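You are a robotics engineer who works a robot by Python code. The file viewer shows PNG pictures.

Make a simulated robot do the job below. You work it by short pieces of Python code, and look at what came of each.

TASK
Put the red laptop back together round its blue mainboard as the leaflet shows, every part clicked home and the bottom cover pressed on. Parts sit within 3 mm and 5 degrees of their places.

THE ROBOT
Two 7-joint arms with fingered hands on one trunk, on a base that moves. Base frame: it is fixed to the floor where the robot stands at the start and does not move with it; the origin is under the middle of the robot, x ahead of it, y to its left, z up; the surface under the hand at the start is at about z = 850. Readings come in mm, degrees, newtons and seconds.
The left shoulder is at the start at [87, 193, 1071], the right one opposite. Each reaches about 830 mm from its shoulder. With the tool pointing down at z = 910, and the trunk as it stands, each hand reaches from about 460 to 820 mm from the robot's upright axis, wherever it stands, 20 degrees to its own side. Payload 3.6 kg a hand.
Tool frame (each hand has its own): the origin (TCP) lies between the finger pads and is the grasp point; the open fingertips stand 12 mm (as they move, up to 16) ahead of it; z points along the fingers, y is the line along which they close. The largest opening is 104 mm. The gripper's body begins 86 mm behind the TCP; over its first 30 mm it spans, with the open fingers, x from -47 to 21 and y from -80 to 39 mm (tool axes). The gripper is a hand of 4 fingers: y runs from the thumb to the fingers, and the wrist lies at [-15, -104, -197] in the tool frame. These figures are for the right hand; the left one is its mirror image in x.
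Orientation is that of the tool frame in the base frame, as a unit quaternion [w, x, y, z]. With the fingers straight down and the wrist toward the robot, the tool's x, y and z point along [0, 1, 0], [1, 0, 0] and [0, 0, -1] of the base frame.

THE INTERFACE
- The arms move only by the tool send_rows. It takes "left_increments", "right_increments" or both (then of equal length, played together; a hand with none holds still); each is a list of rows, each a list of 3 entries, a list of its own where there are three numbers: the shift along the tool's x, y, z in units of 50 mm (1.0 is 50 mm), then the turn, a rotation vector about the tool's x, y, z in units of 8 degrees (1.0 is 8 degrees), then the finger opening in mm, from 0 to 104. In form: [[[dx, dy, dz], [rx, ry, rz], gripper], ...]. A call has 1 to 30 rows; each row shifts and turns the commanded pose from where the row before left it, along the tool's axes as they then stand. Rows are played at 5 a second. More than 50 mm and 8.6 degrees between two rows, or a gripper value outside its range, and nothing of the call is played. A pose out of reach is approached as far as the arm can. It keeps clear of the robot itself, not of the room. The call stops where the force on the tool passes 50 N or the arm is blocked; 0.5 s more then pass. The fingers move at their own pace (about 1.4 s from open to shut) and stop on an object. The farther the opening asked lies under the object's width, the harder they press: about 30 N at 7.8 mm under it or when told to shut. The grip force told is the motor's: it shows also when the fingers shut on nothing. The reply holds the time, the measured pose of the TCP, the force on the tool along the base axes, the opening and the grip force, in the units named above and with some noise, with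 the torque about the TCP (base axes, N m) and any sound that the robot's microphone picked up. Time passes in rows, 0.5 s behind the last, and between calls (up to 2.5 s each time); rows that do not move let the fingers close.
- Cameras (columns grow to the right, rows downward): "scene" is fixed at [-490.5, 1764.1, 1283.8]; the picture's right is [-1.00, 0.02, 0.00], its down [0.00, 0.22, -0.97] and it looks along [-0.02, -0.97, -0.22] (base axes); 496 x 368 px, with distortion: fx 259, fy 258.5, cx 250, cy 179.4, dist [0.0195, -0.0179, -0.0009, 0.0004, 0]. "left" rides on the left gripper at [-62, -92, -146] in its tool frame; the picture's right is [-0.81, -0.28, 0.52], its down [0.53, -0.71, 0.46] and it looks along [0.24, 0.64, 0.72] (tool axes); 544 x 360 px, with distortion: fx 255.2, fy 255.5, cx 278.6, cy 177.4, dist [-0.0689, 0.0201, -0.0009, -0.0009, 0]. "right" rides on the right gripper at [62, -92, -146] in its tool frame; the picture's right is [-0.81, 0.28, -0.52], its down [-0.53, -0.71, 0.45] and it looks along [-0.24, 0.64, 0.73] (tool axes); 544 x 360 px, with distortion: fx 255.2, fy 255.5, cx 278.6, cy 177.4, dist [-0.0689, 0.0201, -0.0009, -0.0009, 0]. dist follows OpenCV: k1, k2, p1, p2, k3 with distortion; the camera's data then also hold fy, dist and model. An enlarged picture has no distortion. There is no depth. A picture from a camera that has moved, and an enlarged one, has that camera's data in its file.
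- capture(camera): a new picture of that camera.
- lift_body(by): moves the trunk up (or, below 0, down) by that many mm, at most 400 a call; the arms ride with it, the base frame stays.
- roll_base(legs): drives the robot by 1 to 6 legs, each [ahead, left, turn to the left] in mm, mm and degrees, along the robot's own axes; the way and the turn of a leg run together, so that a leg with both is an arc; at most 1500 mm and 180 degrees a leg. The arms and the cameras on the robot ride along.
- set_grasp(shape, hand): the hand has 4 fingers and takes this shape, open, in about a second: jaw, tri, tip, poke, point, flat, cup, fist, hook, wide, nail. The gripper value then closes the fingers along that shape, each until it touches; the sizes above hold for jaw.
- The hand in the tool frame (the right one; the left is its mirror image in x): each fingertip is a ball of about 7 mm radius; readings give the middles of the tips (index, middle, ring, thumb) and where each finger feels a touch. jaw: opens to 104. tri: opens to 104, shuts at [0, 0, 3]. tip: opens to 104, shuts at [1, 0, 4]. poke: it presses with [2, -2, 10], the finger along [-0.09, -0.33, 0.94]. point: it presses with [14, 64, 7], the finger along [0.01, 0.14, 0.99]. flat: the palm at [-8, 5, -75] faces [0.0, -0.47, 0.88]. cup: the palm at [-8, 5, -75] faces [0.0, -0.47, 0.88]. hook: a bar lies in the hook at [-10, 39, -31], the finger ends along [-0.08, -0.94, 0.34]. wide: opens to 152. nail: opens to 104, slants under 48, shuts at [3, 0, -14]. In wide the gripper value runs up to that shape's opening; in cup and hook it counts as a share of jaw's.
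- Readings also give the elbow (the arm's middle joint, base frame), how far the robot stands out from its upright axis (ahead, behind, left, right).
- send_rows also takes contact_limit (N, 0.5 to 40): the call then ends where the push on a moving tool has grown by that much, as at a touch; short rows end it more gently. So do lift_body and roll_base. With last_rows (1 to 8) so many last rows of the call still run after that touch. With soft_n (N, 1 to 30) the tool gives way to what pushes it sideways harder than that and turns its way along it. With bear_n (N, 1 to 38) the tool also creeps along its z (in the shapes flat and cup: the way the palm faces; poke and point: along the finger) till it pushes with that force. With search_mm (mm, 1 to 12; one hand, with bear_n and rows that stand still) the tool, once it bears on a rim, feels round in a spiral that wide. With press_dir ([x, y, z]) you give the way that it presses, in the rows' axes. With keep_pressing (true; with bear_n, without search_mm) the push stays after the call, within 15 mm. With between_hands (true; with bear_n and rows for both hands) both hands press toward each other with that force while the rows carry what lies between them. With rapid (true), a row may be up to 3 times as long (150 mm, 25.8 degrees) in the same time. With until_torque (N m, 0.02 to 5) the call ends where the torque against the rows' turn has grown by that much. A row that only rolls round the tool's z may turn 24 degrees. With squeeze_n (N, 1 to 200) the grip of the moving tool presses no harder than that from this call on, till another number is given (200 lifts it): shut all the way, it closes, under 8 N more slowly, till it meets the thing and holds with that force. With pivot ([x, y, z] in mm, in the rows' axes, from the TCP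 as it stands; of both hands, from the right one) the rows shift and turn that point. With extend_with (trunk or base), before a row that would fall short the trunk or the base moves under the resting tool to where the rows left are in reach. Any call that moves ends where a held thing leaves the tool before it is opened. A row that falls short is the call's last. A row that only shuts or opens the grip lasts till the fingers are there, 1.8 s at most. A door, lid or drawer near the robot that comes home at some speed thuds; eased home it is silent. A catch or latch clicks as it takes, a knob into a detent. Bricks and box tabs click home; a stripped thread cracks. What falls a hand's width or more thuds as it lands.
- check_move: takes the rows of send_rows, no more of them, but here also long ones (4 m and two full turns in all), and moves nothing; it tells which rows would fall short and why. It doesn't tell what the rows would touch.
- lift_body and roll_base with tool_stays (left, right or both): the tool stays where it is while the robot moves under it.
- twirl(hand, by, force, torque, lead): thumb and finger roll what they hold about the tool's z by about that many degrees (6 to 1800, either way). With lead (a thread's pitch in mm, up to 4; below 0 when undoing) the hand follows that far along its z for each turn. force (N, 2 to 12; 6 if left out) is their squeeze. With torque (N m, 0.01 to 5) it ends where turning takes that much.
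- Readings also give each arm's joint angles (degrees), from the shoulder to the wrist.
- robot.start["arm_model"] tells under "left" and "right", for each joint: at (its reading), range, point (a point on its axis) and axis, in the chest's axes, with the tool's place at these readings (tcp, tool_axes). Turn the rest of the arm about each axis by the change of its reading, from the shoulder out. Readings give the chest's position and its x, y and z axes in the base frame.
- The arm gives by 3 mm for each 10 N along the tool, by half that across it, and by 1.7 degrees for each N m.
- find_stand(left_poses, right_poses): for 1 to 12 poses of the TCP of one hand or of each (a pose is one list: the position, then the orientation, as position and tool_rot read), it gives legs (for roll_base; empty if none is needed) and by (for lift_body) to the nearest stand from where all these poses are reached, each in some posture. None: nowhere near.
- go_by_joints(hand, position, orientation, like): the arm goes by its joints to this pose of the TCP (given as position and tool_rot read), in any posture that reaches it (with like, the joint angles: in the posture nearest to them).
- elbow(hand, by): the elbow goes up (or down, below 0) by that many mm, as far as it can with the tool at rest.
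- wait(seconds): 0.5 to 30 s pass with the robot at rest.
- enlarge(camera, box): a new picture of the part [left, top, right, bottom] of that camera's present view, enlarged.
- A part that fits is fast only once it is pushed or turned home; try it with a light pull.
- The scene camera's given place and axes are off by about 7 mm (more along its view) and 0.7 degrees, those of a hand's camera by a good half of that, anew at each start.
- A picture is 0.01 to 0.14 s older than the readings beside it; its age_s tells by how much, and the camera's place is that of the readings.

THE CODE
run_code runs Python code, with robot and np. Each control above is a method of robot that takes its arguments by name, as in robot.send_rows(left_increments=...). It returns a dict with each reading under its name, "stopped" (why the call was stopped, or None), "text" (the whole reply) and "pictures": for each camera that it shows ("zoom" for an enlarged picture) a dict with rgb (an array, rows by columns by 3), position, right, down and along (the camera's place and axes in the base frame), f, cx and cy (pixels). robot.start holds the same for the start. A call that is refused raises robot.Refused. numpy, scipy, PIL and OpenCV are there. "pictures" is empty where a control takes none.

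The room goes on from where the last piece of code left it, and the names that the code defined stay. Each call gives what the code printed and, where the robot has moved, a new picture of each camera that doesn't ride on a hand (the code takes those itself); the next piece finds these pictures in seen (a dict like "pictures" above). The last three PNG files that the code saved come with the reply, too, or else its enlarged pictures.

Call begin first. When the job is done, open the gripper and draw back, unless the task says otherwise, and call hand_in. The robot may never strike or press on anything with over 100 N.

Request:
begin()

```text
The code runs in /workdir/runs/start0.
time: 0.0
left_position: [435.9, 189.0, 1082.2]
left_tool_rot: [0.0, 0.707, 0.707, 0.0]
left_ft_force: [0.5, -0.2, -0.3]
left_moment: [-0.01, 0.01, -0.03]
left_opening: 103.5
left_finger_force: 0.1
left_shape: jaw
left_fingertips: [[-5.9, 58.0, 2.5], [11.4, 58.9, 4.2], [28.1, 60.4, 0.1], [0.1, -59.0, 2.3]]
left_joint angles: [126.5, 52.7, -44.3, 127.1, 82.9, -115.2, 64.6]
left_elbow: [292.1, 427.9, 1100.5]
right_position: [449.5, -259.7, 1154.7]
right_tool_rot: [0.0, 0.707, 0.708, 0.0]
right_ft_force: [0.2, 0.3, -0.9]
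right_moment: [0.01, 0.01, -0.01]
right_opening: 103.3
right_finger_force: 0.0
right_shape: jaw
right_fingertips: [[6.1, 58.7, 3.2], [-11.5, 59.4, 4.0], [-27.4, 59.2, -0.1], [0.1, -58.8, 1.4]]
right_joint angles: [138.5, 58.2, -47.7, 110.4, -93.8, 115.2, -133.1]
right_elbow: [258.6, -444.9, 1135.3]
trunk travel left (down, up): [-300.0, 236.0]
robot x, y, heading: [2.0, 0.8, 0.1]
stands out: [526.0, 284.0, 503.0, 524.0]
chest position: [70.1, 0.3, 1083.0]
chest axes: [[0.8266, 0.0, -0.5628], [0.0, 1.0, 0.0], [0.5628, 0.0, 0.8266]]
at 0 s; pictures: scene
```

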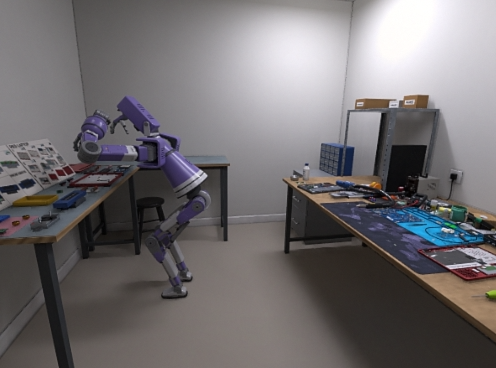

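```python
from PIL import Image
import json
print(robot.start.keys())
print(robot.start['arm_model'])
def save(p,name,scale=1):
    im=Image.fromarray(np.asarray(p['rgb']).astype(np.uint8))
    if scale!=1: im=im.resize((int(im.width*scale),int(im.height*scale)),Image.LANCZOS)
    im.save(name)
r=robot.capture(camera='left'); save(r['pictures']['left'],'l.png',2)
print({k:v for k,v in r['pictures']['left'].items() if k!='rgb'})
r=robot.capture(camera='right'); save(r['pictures']['right'],'r.png',2)
r=robot.enlarge(camera='scene',box=[0,120,160,250]); save(r['pictures']['zoom'],'z.png',2)
print(r['text'])
```

```text
dict_keys(['stopped', 'text', 'time', 'left_position', 'left_tool_rot', 'left_ft_force', 'left_moment', 'left_opening', 'left_finger_force', 'left_shape', 'left_fingertips', 'left_joint angles', 'left_elbow', 'right_position', 'right_tool_rot', 'right_ft_force', 'right_moment', 'right_opening', 'right_finger_force', 'right_shape', 'right_fingertips', 'right_joint angles', 'right_elbow', 'trunk travel left (down, up)', 'robot x, y, heading', 'stands out', 'chest position', 'chest axes', 'pictures', 'arm_model'])
{'left': {'at': [126.53, 52.7, -44.29, 127.12, 82.95, -115.17, 64.57], 'range': [[-66.0, 170.0], [-23.0, 147.0], [-147.0, 147.0], [2.0, 144.0], [-164.0, 164.0], [-115.0, 115.0], [-172.0, 172.0]], 'point': [[20.0, 124.6, 0.0], [20.0, 192.6, 0.0], [65.6, 267.1, 33.8], [172.5, 428.4, 139.0], [158.6, 364.2, 209.8], [104.2, 204.1, 308.6], [156.3, 204.1, 291.0]], 'axis': [[0.0, -1.0, 0.0], [-0.5953, 0.0, 0.8035], [-0.487, -0.7954, -0.3608], [0.8732, -0.4338, -0.2221], [0.2778, 0.8174, -0.5046], [-0.2903, -0.4293, -0.8552], [-0.9469, 0.0, 0.3214]], 'slides': [False, False, False, False, False, False, False], 'tcp': [301.5, 189.1, 204.4], 'tool_axes': [[0.0,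 1.0, 0.0], [0.8266, 0.0, 0.5628], [0.5628, 0.0001, -0.8266]]}, 'right': {'at': [138.54, 58.23, -47.66, 110.42, -93.75, 115.16, -133.07], 'range': [[-66.0, 170.0], [-23.0, 147.0], [-147.0, 147.0], [2.0, 144.0], [-164.0, 164.0], [-115.0, 115.0], [-172.0, 172.0]], 'point': [[20.0, -124.6, 0.0], [20.0, -192.6, 0.0], [52.6, -272.2, 36.9], [126.2, -446.5, 149.9], [116.0, -404.8, 236.5], [75.9, -275.3, 377.8], [128.0, -275.3, 360.1]], 'axis': [[0.0, -1.0, 0.0], [0.7494, 0.0, -0.6621], [0.3487, -0.8501, 0.3946], [-0.9331, -0.3546, 0.0604], [-0.2047, 0.6614, 0.7215], [-0.2341, 0.6826, -0.6922], [0.9473, -0.0001, -0.3205]], 'slides': [False, False, False, False, False, False, False], 'tcp': [273.3, -260.3, 273.7], 'tool_axes': [[0.0, 1.0, -0.0003], [0.826, 0.0002, 0.5636], [0.5636, -0.0002, -0.826]]}}
{'position': array([ 341.7,  127. , 1227.4]), 'right': array([-0.275 , -0.8108, -0.5167]), 'down': array([-0.7141,  0.5321, -0.455 ]), 'along': array([ 0.6438,  0.2438, -0.7253]), 'f': 255.2, 'cx': 278.6, 'cy': 177.4, 'fy': 255.5, 'dist': array([-0.0689,  0.0201, -0.0009, -0.0009,  0.    ]), 'model': 'radial', 'age_s': 0.068}
2.83 times; it has an f, cx and cy of its own
at 0 s; pictures: l.png, r.png, z.png
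```

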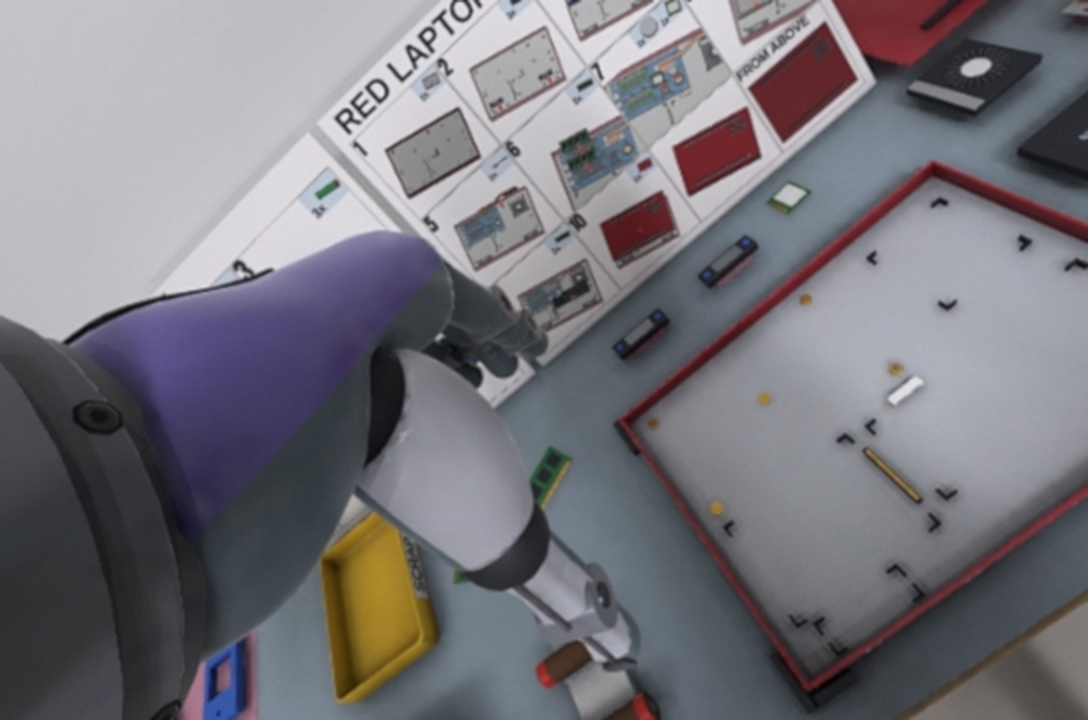

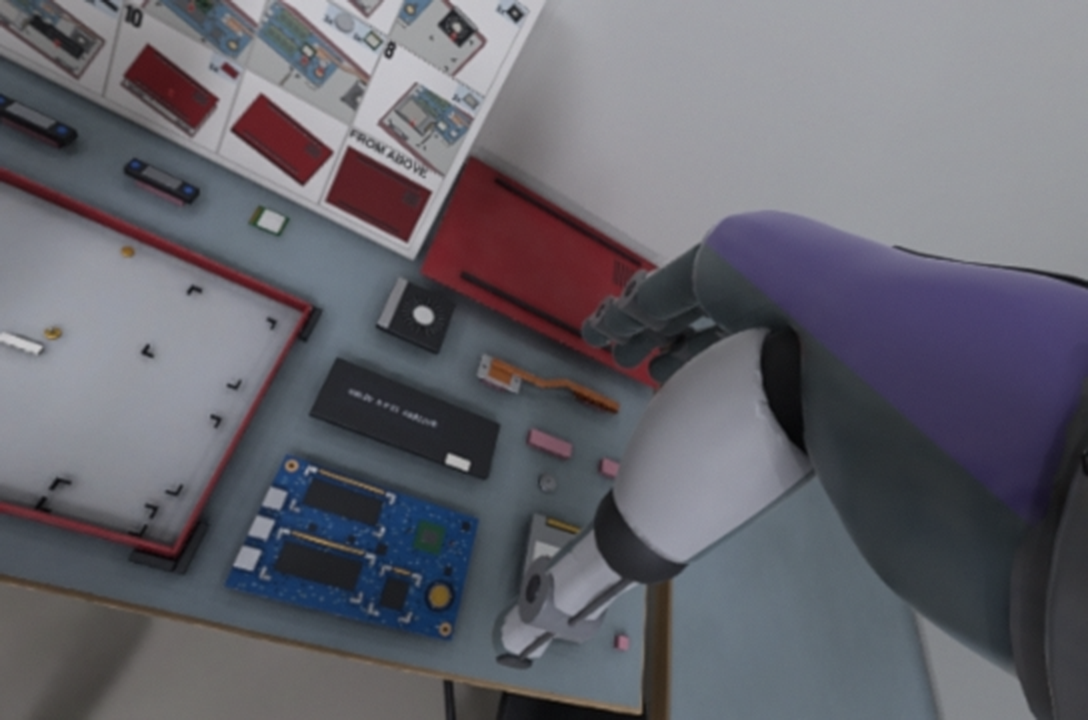

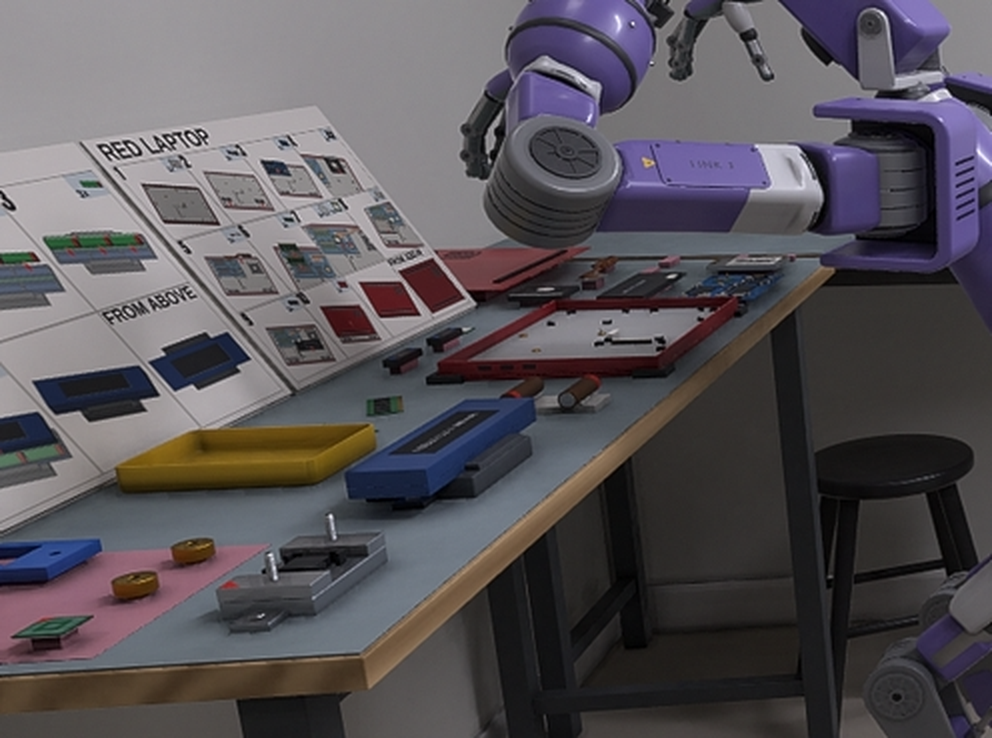

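```python
r=robot.enlarge(camera='left',box=[160,0,300,100]); save(r['pictures']['zoom'],'z1.png',2)
print({k:(v if k!='rgb' else v.shape) for k,v in r['pictures']['zoom'].items()})
r=robot.enlarge(camera='left',box=[210,70,350,170]); save(r['pictures']['zoom'],'z2.png',2)
r=robot.enlarge(camera='left',box=[300,0,440,100]); save(r['pictures']['zoom'],'z3.png',2)
print(r['text'])
```

```text
{'position': array([ 341.7,  127. , 1227.4]), 'right': array([-0.275 , -0.8108, -0.5167]), 'down': array([-0.7141,  0.5321, -0.455 ]), 'along': array([ 0.6438,  0.2438, -0.7253]), 'f': 860.2, 'cx': 442.1, 'cy': 620.4, 'age_s': 0.068, 'rgb': (358, 544, 3)}
3.31 times; it has an f, cx and cy of its own
at 0 s; pictures: z1.png, z2.png, z3.png
```

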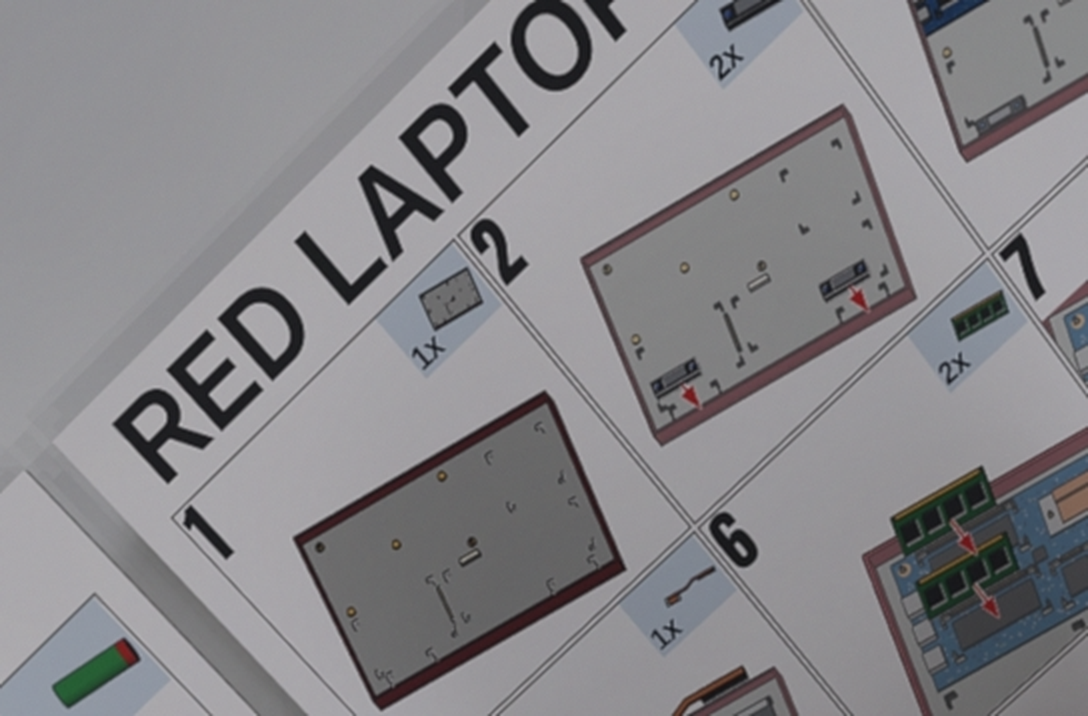

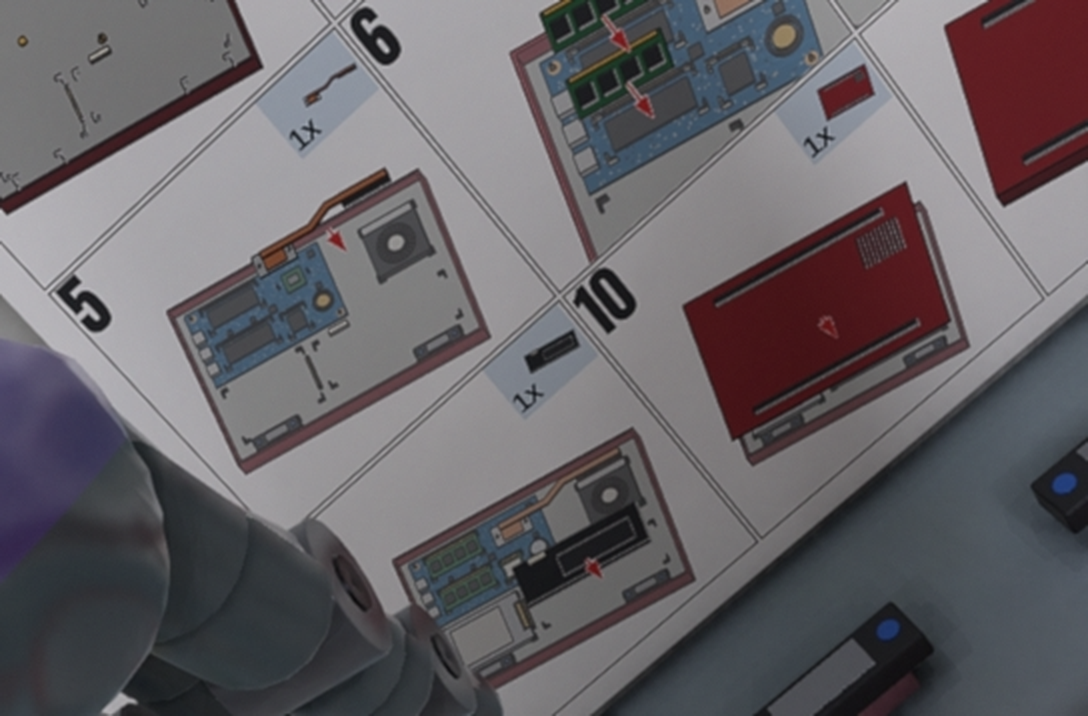

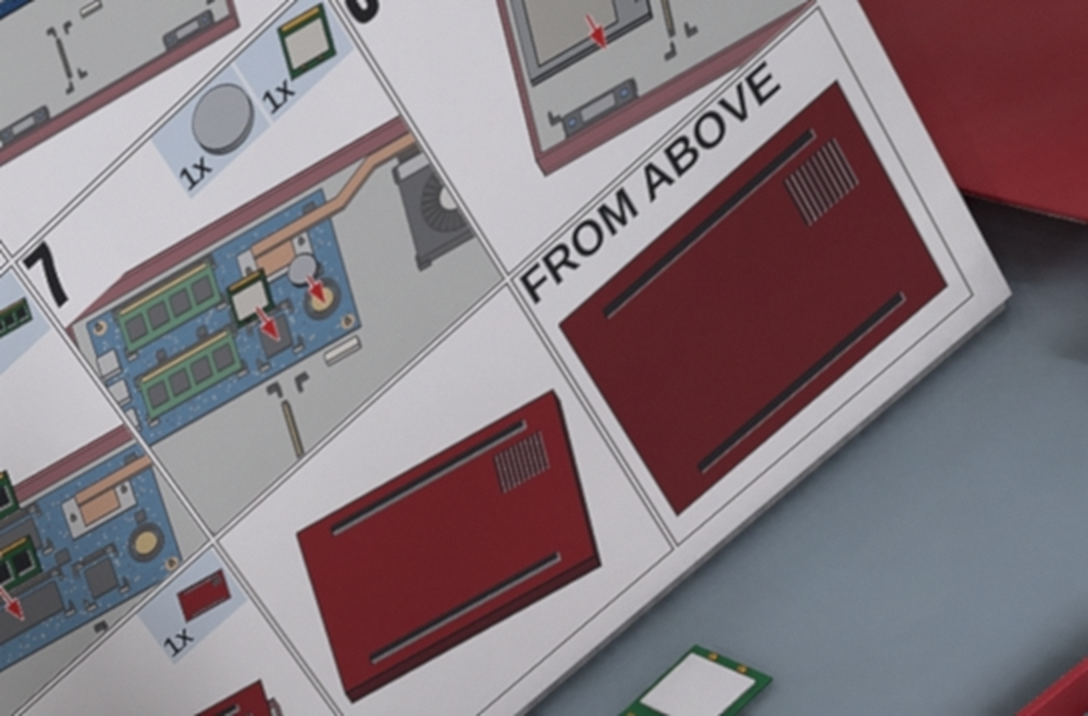

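```python
import time, cv2
lib = r'''
import numpy as np, cv2, time
from PIL import Image, ImageDraw
from scipy.spatial.transform import Rotation as Rot
def q2R(q): return Rot.from_quat([q[1],q[2],q[3],q[0]]).as_matrix()
def R2q(R):
    q=Rot.from_matrix(R).as_quat(); return [float(q[3]),float(q[0]),float(q[1]),float(q[2])]
def save(p,name,scale=1):
    a=p['rgb'] if isinstance(p,dict) else p
    im=Image.fromarray(np.asarray(a).astype(np.uint8))
    if scale!=1: im=im.resize((int(im.width*scale),int(im.height*scale)),Image.LANCZOS)
    im.save(name)
def camR(p):
    M=np.array([p['right'],p['down'],p['along']],float)
    U,S,Vt=np.linalg.svd(M); return U@Vt
def camK(p): return np.array([[p['f'],0,p['cx']],[0,p.get('fy',p['f']),p['cy']],[0,0,1.]])
def proj(p,X):
    X=np.asarray(X,float); sh=X.shape[:-1]
    c=(X.reshape(-1,3)-np.asarray(p['position'],float))@camR(p).T
    z=np.where(c[:,2]>1,c[:,2],np.nan)
    x=c[:,0]/z; y=c[:,1]/z
    if 'dist' in p and p['dist'] is not None:
        k1,k2,p1,p2,k3=p['dist']; r2=x*x+y*y
        k=1+k1*r2+k2*r2*r2+k3*r2**3
        x,y=x*k+2*p1*x*y+p2*(r2+2*x*x), y*k+p1*(r2+2*y*y)+2*p2*x*y
    return np.stack([p['f']*x+p['cx'],p.get('fy',p['f'])*y+p['cy']],-1).reshape(sh+(2,))
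def ray(p,uv):
    d=np.array(p['dist'],float) if 'dist' in p else None
    n=cv2.undistortPoints(np.array(uv,float).reshape(1,1,2),camK(p),d).ravel()
    v=camR(p).T@np.array([n[0],n[1],1.]); return v/np.linalg.norm(v)
def onz(p,uv,z):
    v=ray(p,uv); o=np.asarray(p['position'],float); return o+v*(z-o[2])/v[2]
def tri(obs):
    A=np.zeros((3,3)); b=np.zeros(3)
    for p,uv in obs:
        v=ray(p,uv); M=np.eye(3)-np.outer(v,v); A+=M; b+=M@np.asarray(p['position'],float)
    X=np.linalg.solve(A,b)
    res=[np.linalg.norm(np.cross(X-np.asarray(p['position'],float),ray(p,uv))) for p,uv in obs]
    return X,res
def ortho(p,xr,yr,z,s):
    # picture up = +x, picture right = -y ; s px per mm
    H=int((xr[1]-xr[0])*s); W=int((yr[1]-yr[0])*s)
    xs=xr[1]-(np.arange(H))/s; ys=yr[1]-(np.arange(W))/s
    X=np.stack([np.repeat(xs[:,None],W,1),np.repeat(ys[None,:],H,0),np.full((H,W),z)],-1)
    uv=np.nan_to_num(proj(p,X),nan=-100).astype(np.float32)
    return cv2.remap(np.asarray(p['rgb']).astype(np.uint8),uv[...,0],uv[...,1],cv2.INTER_CUBIC)
def grid(img,xr,yr,s,step=10,lines=False):
    im=Image.fromarray(img); d=ImageDraw.Draw(im)
    for x in np.arange(np.ceil(xr[0]/step)*step,xr[1]+.01,step):
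        v=(xr[1]-x)*s; d.line([(0,v),(10,v)],fill=(255,255,0)); d.text((12,v-5),'%d'%x,fill=(255,255,0))
        for y in np.arange(np.ceil(yr[0]/step)*step,yr[1]+.01,step):
            u=(yr[1]-y)*s; d.line([(u-2,v),(u+2,v)],fill=(255,255,0)); d.line([(u,v-2),(u,v+2)],fill=(255,255,0))
    for y in np.arange(np.ceil(yr[0]/step)*step,yr[1]+.01,step):
        u=(yr[1]-y)*s; d.line([(u,0),(u,10)],fill=(255,255,0)); d.text((u-10,12),'%d'%y,fill=(255,255,0))
    return np.asarray(im)
'''
open('lib.py','w').write(lib); exec(lib)
r=robot.enlarge(camera='right',box=[150,0,290,100]); save(r['pictures']['zoom'],'z1.png',2)
r=robot.enlarge(camera='right',box=[170,20,260,100]); save(r['pictures']['zoom'],'z2.png',2)
pl=robot.capture(camera='left')['pictures']['left']; pr=robot.capture(camera='right')['pictures']['right']
xr=(250,850); yr=(-550,450); s=1.2
a=ortho(pl,xr,yr,850,s); b=ortho(pr,xr,yr,850,s)
W=a.shape[1]; c=a.copy(); k=int((450+60)*s); c[:,k:]=b[:,k:]
save(grid(c,xr,yr,s,50),'o.png')
```

```text
at 0 s; pictures: z1.png, z2.png, o.png
```

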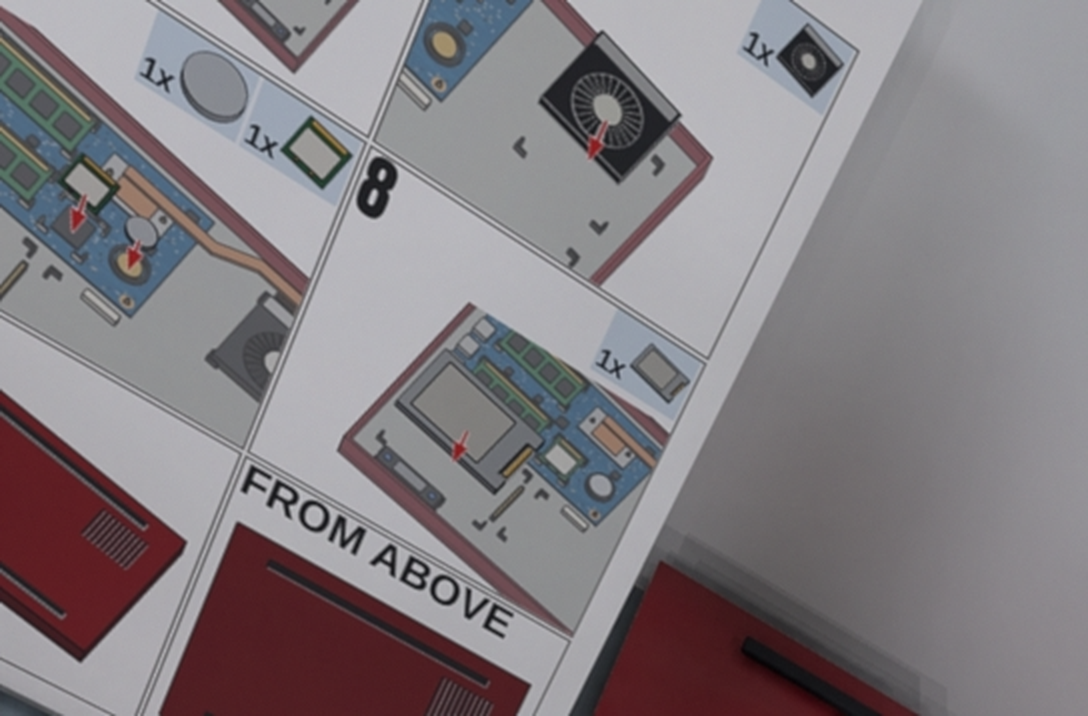

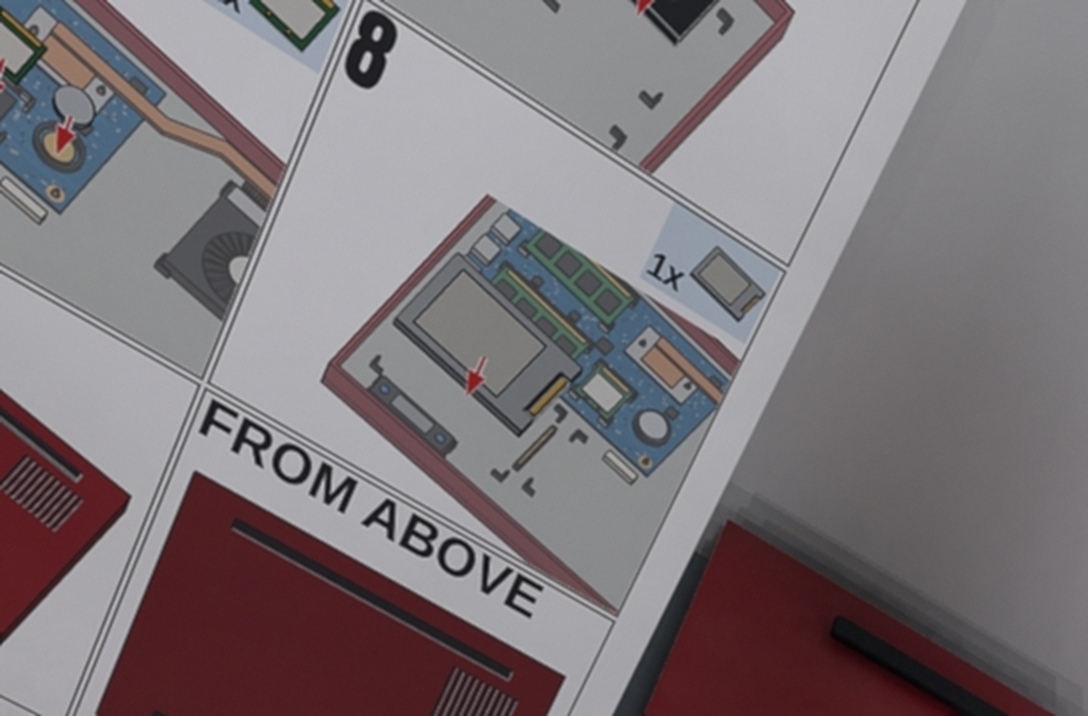

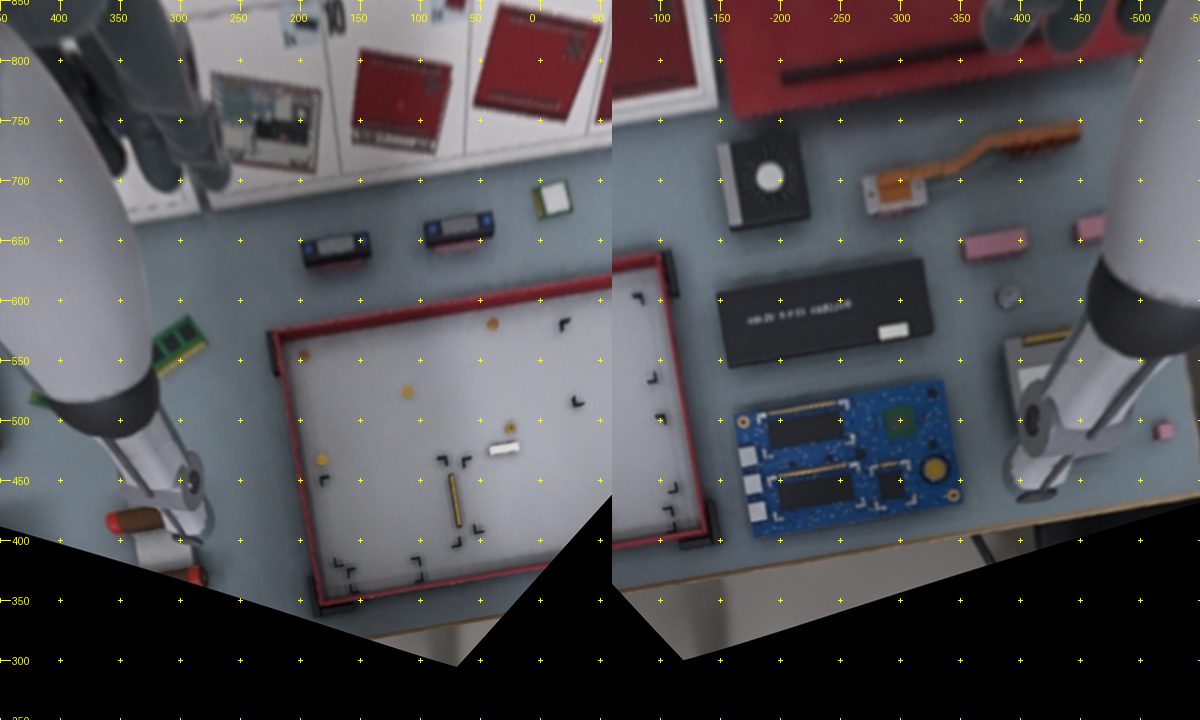

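```python
lib2 = r'''
def tiles(cam,box=(0,0,544,360),zoom=4):
    w=544/zoom; h=360/zoom
    x0,y0,x1,y1=box
    nx=max(1,int(np.ceil((x1-x0-w)/(w*0.85)))+1); ny=max(1,int(np.ceil((y1-y0-h)/(h*0.85)))+1)
    out=[]
    for cy in (np.linspace(y0,y1-h,ny) if ny>1 else [(y0+y1-h)/2]):
        for cx in (np.linspace(x0,x1-w,nx) if nx>1 else [(x0+x1-w)/2]):
            cx=min(max(cx,0),544-w); cy=min(max(cy,0),360-h)
            out.append(robot.enlarge(camera=cam,box=[int(cx),int(cy),int(cx+w),int(cy+h)])['pictures']['zoom'])
    return out
def warp(ps,X):
    acc=np.zeros(X.shape[:2]+(3,),np.float32); ws=np.zeros(X.shape[:2],np.float32)
    for p in ps:
        uv=np.nan_to_num(proj(p,X),nan=-100).astype(np.float32)
        h,w=p['rgb'].shape[:2]
        wt=np.clip(np.minimum(np.minimum(uv[...,0]-1,w-2-uv[...,0]),np.minimum(uv[...,1]-1,h-2-uv[...,1])),0,30)
        im=cv2.remap(np.asarray(p['rgb']).astype(np.uint8),uv[...,0],uv[...,1],cv2.INTER_CUBIC)
        acc+=im*wt[...,None]; ws+=wt
    return (acc/np.maximum(ws,1e-6)[...,None]).astype(np.uint8)
def plane(xr,yr,z,s):
    H=int((xr[1]-xr[0])*s); W=int((yr[1]-yr[0])*s)
    xs=xr[1]-(np.arange(H))/s; ys=yr[1]-(np.arange(W))/s
    return np.stack([np.repeat(xs[:,None],W,1),np.repeat(ys[None,:],H,0),np.full((H,W),float(z))],-1)
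'''
open('lib2.py','w').write(lib2); exec(lib2)
t=time.time()
TL0=tiles('left',(130,0,544,360),3); TR0=tiles('right',(0,0,400,360),3)
print(len(TL0),len(TR0),time.time()-t)
xr=(320,760); yr=(-100,450); s=2.4
save(grid(warp(TL0,plane(xr,yr,850,s)),xr,yr,s,50),'o1.png')
xr=(360,900); yr=(-580,-30); s=2.4
save(grid(warp(TR0,plane(xr,yr,850,s)),xr,yr,s,50),'o2.png')
```

```text
12 12 9.042831420898438
at 0 s; pictures: o1.png, o2.png
```

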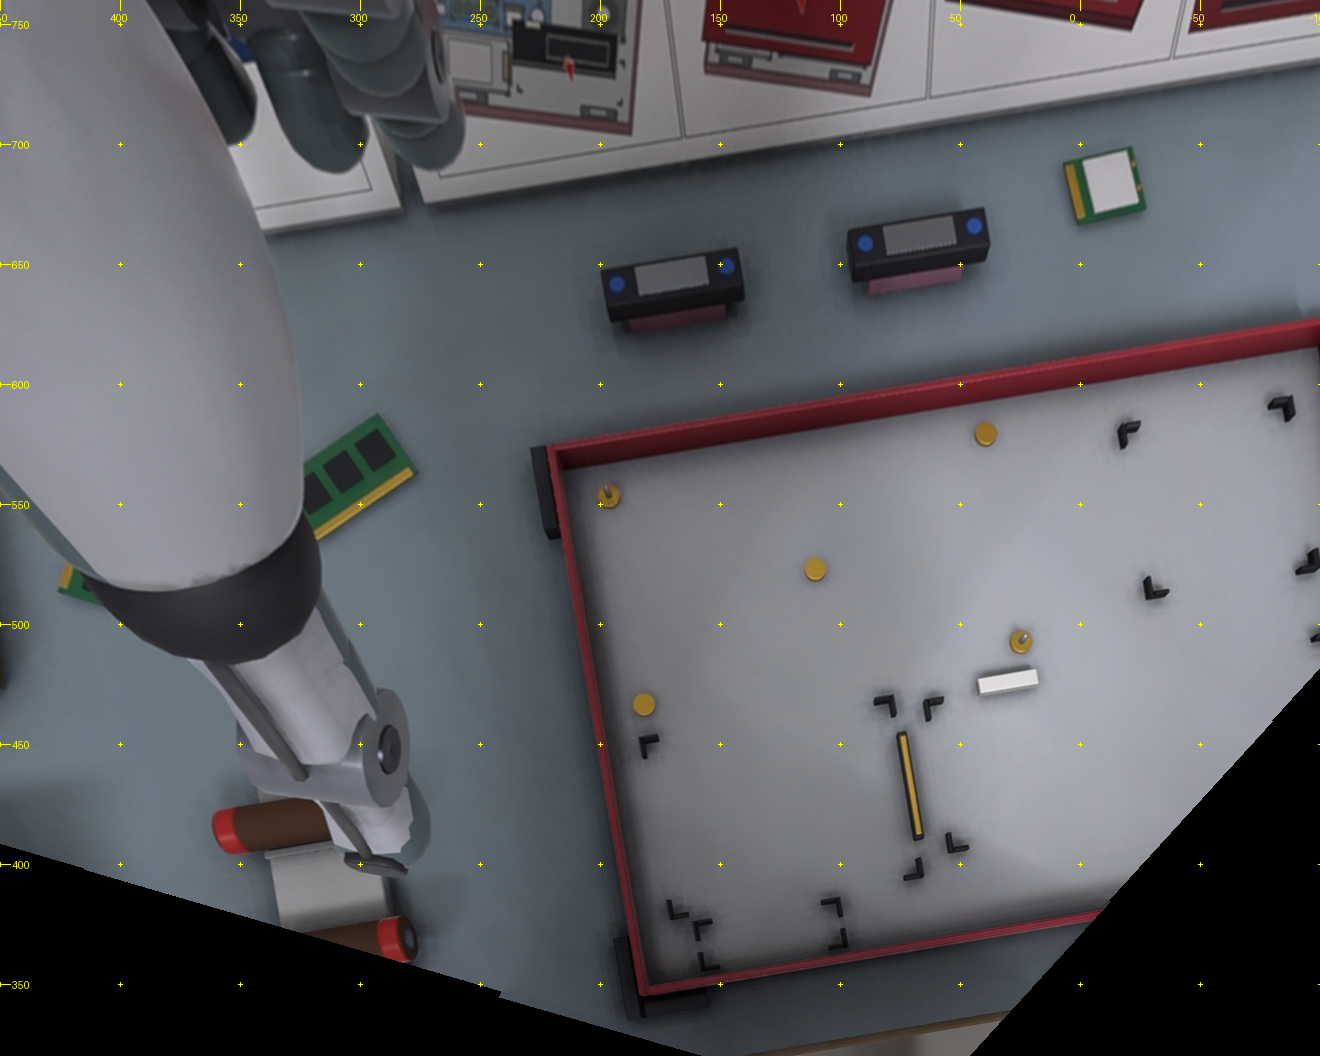

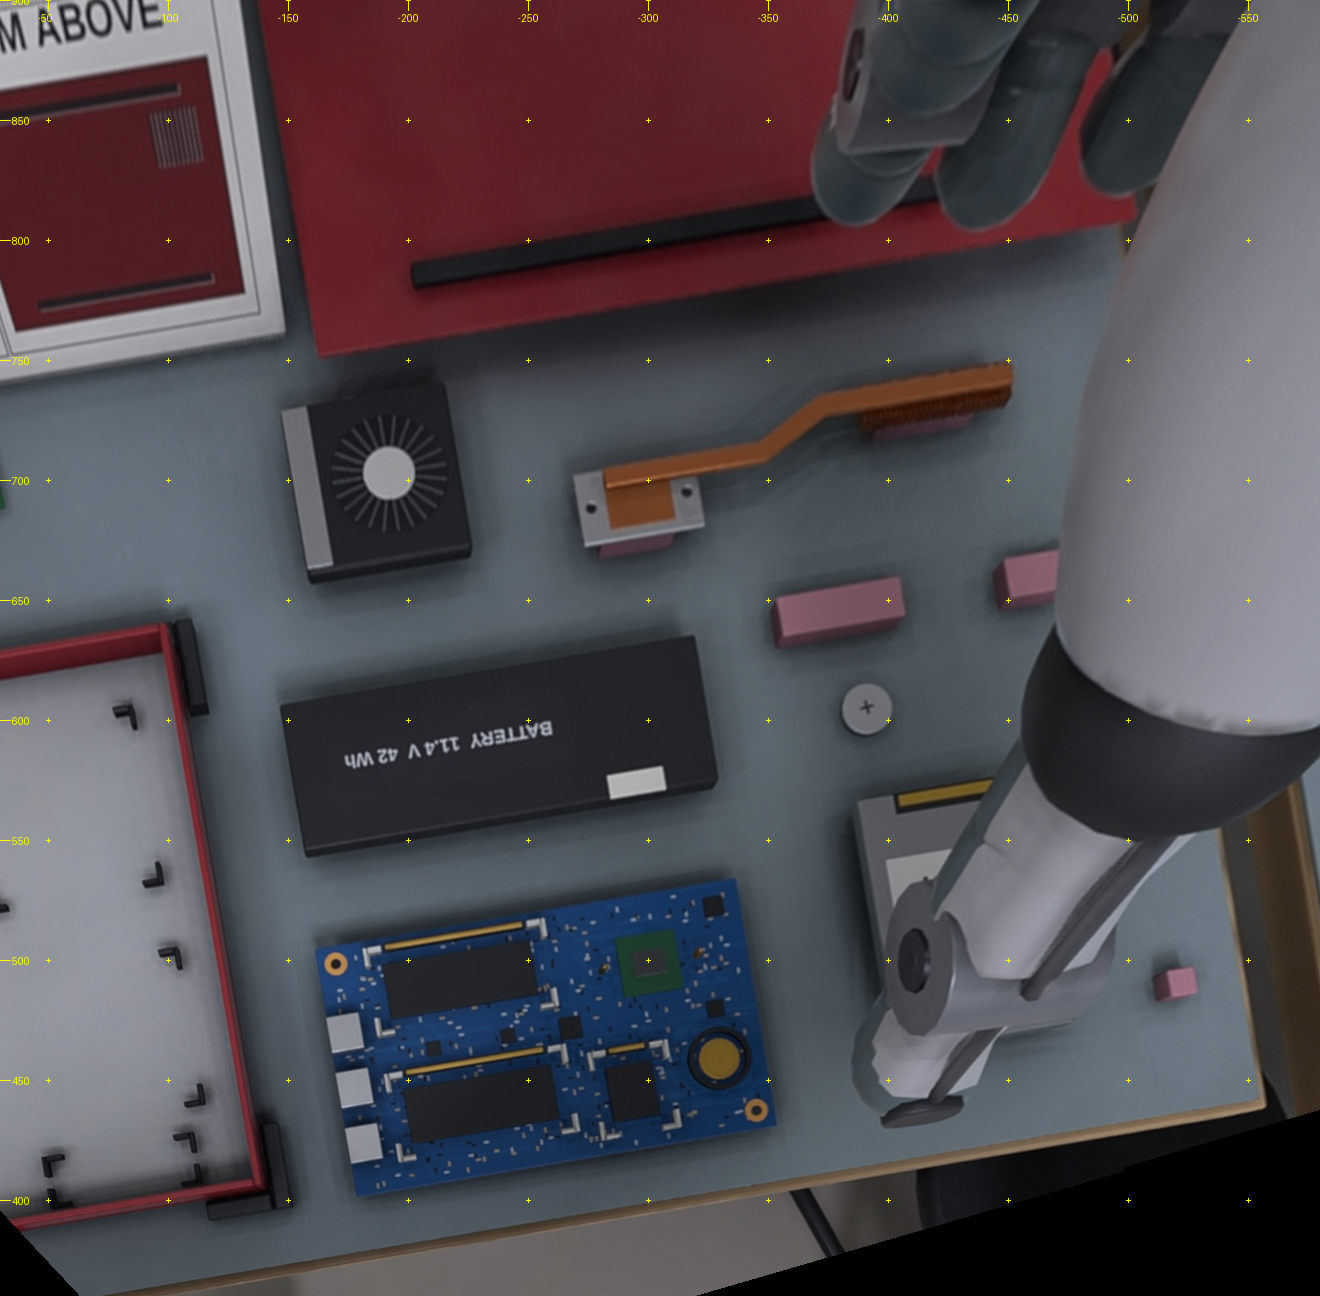

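```python
lib3 = r'''
def Rz(a): return Rot.from_euler('z',a,degrees=True).as_matrix()
def Rx(a): return Rot.from_euler('x',a,degrees=True).as_matrix()
def Ry(a): return Rot.from_euler('y',a,degrees=True).as_matrix()
RDOWN=np.array([[0,1,0],[1,0,0],[0,0,-1.]]).T
S={'last':None,'grip':{'left':104,'right':104}}
def upd(r):
    if 'left_position' in r: S['last']=r
    return r
def pose(h,r=None):
    r=r or S['last']; return np.array(r[h+'_position'],float), q2R(r[h+'_tool_rot'])
def mkrows(p0,R0,wps,step=40,astep=7.5):
    rows=[]; p=np.array(p0,float); R=R0.copy()
    for (p1,R1,g) in wps:
        p1=np.array(p1,float); rv=Rot.from_matrix(R.T@R1).as_rotvec()
        n=max(1,int(np.ceil(np.linalg.norm(p1-p)/step-1e-9)),int(np.ceil(np.degrees(np.linalg.norm(rv))/astep-1e-9)))
        dp=(p1-p)/n
        for i in range(n):
            rows.append([[float(v) for v in R.T@dp/50],[float(v) for v in np.degrees(rv)/n/8],float(g)])
            R=R@Rot.from_rotvec(rv/n).as_matrix(); p=p+dp
    return rows
def still(g,n=1): return [[[0,0,0],[0,0,0],float(g)] for _ in range(n)]
def snd(r):
    return [l for l in r['text'].split('\n') if not any(l.startswith(k) for k in ('time:','left_position','left_tool_rot','left_ft_force','left_moment','left_opening','left_finger_force','left_shape','left_fingertips','left_joint','left_elbow','right_position','right_tool_rot','right_ft_force','right_moment','right_opening','right_finger_force','right_shape','right_fingertips','right_joint','right_elbow','trunk travel','robot x','stands out','chest '))]
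def send(h,rows,**kw):
    r=None
    for i in range(0,len(rows),30):
        r=upd(robot.send_rows(**{h+'_increments':rows[i:i+30]},**kw))
        S['grip'][h]=rows[min(i+29,len(rows)-1)][2]
        ex=snd(r)
        if ex: print('  ['+h+']',' | '.join(ex))
        if r['stopped']: break
    return r
def chk(h,wps):
    p0,R0=pose(h); rows=mkrows(p0,R0,[(p,R,S['grip'][h]) for p,R in wps],step=4000,astep=360)
    return robot.check_move(**{h+'_increments':rows})['text']
'''
open('lib3.py','w').write(lib3); exec(lib3)
upd(robot.wait(seconds=0.5))
p,R=pose('left')
print(p,R.round(3))
print(chk('left',[([430,150,1200],Ry(-15)@RDOWN)]))
print(chk('left',[([480,100,1200],Ry(-15)@RDOWN)]))
```

```text
[ 435.9  189.  1082.2] [[ 0.  1.  0.]
 [ 1.  0.  0.]
 [ 0.  0. -1.]]
every row is in reach
left fingertips at the last pose, as now bent (base frame): [[485.0, 144.0, 1211.0], [486.0, 161.0, 1210.0], [486.0, 178.0, 1214.0], [372.0, 150.0, 1182.0]]
every row is in reach
left fingertips at the last pose, as now bent (base frame): [[535.0, 94.0, 1211.0], [536.0, 111.0, 1210.0], [536.0, 128.0, 1214.0], [422.0, 100.0, 1182.0]]
at 1 s; pictures: scene
```

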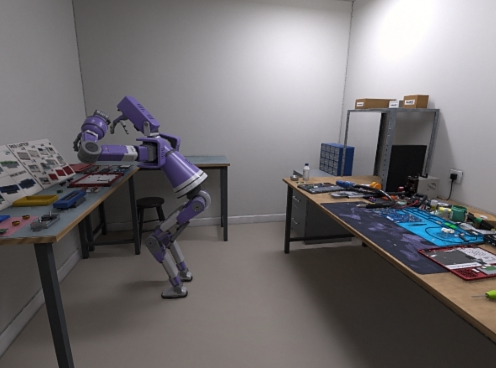

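```python
p,R=pose('left')
Rv=Rz(-10)@Ry(-20)@RDOWN
r=send('left',mkrows(p,R,[([520,170,1130],Rv,104)]))
print(r['text'])
pl=robot.capture(camera='left')['pictures']['left']; save(pl,'l.png',2)
```

```text
[left] left joints allow a turn about the tool's z of: [170.0, -90.0]
time: 1.6
left_position: [518.2, 169.9, 1128.9]
left_tool_rot: [0.13, 0.755, 0.633, 0.11]
left_ft_force: [0.2, 0.3, 0.5]
left_moment: [0.02, -0.01, 0.0]
left_opening: 103.5
left_finger_force: 0.0
left_shape: jaw
left_fingertips: [[-5.9, 58.0, 2.5], [11.4, 58.9, 4.2], [28.1, 60.4, 0.1], [0.1, -59.0, 2.3]]
left_joint angles: [127.3, 54.3, -49.3, 122.3, 67.8, -92.6, 49.7]
left_elbow: [284.7, 432.8, 1104.4]
right_position: [449.4, -259.6, 1154.8]
right_tool_rot: [0.0, 0.707, 0.708, 0.0]
right_ft_force: [0.0, -0.1, -0.4]
right_moment: [0.02, 0.0, -0.01]
right_opening: 103.3
right_finger_force: 0.1
right_shape: jaw
right_fingertips: [[6.1, 58.7, 3.2], [-11.5, 59.4, 4.0], [-27.4, 59.2, -0.1], [0.1, -58.8, 1.4]]
right_joint angles: [136.7, 58.2, -46.4, 111.1, -94.3, 115.3, -133.0]
right_elbow: [260.1, -447.0, 1133.5]
left joints allow a turn about the tool's z of: [170.0, -90.0]
trunk travel left (down, up): [-300.0, 236.0]
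robot x, y, heading: [2.0, 0.8, 0.1]
stands out: [589.0, 283.0, 508.0, 524.0]
chest position: [68.7, -1.0, 1085.6]
chest axes: [[0.8289, 0.0, -0.5594], [0.0, 1.0, 0.0], [0.5594, 0.0, 0.8289]]
at 2 s; pictures: scene, l.png
```

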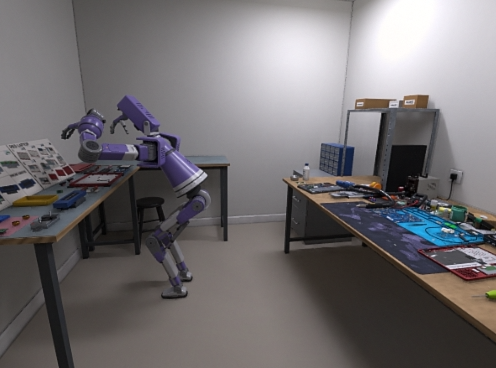

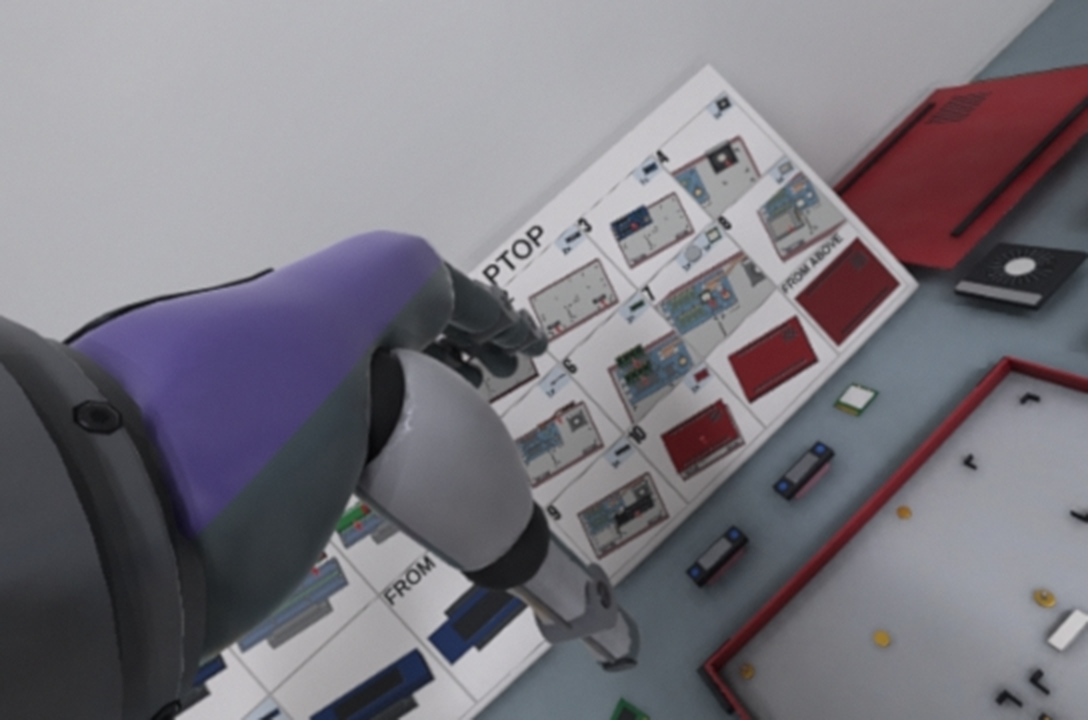

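```python
r=upd(robot.wait(seconds=0.5)); print(pose('left')[0])
pl=robot.capture(camera='left')['pictures']['left']
TL1=tiles('left',(235,25,465,300),6); print(len(TL1))
# leaflet corners
A=onz(pl,(917/2,286/2),851); Bc=onz(pl,(612/2,588/2),851)
print(A,Bc,np.degrees(np.arctan2(*(Bc-A)[[0,1]])))
e=(Bc-A)/np.linalg.norm(Bc-A)
v=ray(pl,(708/2,65/2)); o=pl['position']; t=((A-o)@e)/(v@e); Ct=o+t*v; print(Ct)
u=(Ct-A); Hh=np.linalg.norm(u); u/=Hh; Wd=np.linalg.norm(Bc-A); print(Hh,Wd,u)
s=4.5
gy,gx=np.mgrid[0:int(Hh*s),0:int(Wd*s)]
X=A+e*(Wd-gx[...,None]/s)+u*(Hh-gy[...,None]/s)
L=warp(TL1,X); L=np.clip(L*1.35,0,255).astype(np.uint8); print(L.shape)
save(L,'leaf.png')
```

```text
[ 518.1  169.9 1128.7]
18
[ 746.33335957 -139.56892182  851.        ] [676.18225363 266.30886943 851.        ] -9.806009001134132
[ 890.00753302 -114.73656493 1111.17261237]
298.2426902556362 411.8955681891482 [0.48173577 0.08326225 0.87235202]
(1342, 1853, 3)
at 2 s; pictures: scene, leaf.png
```

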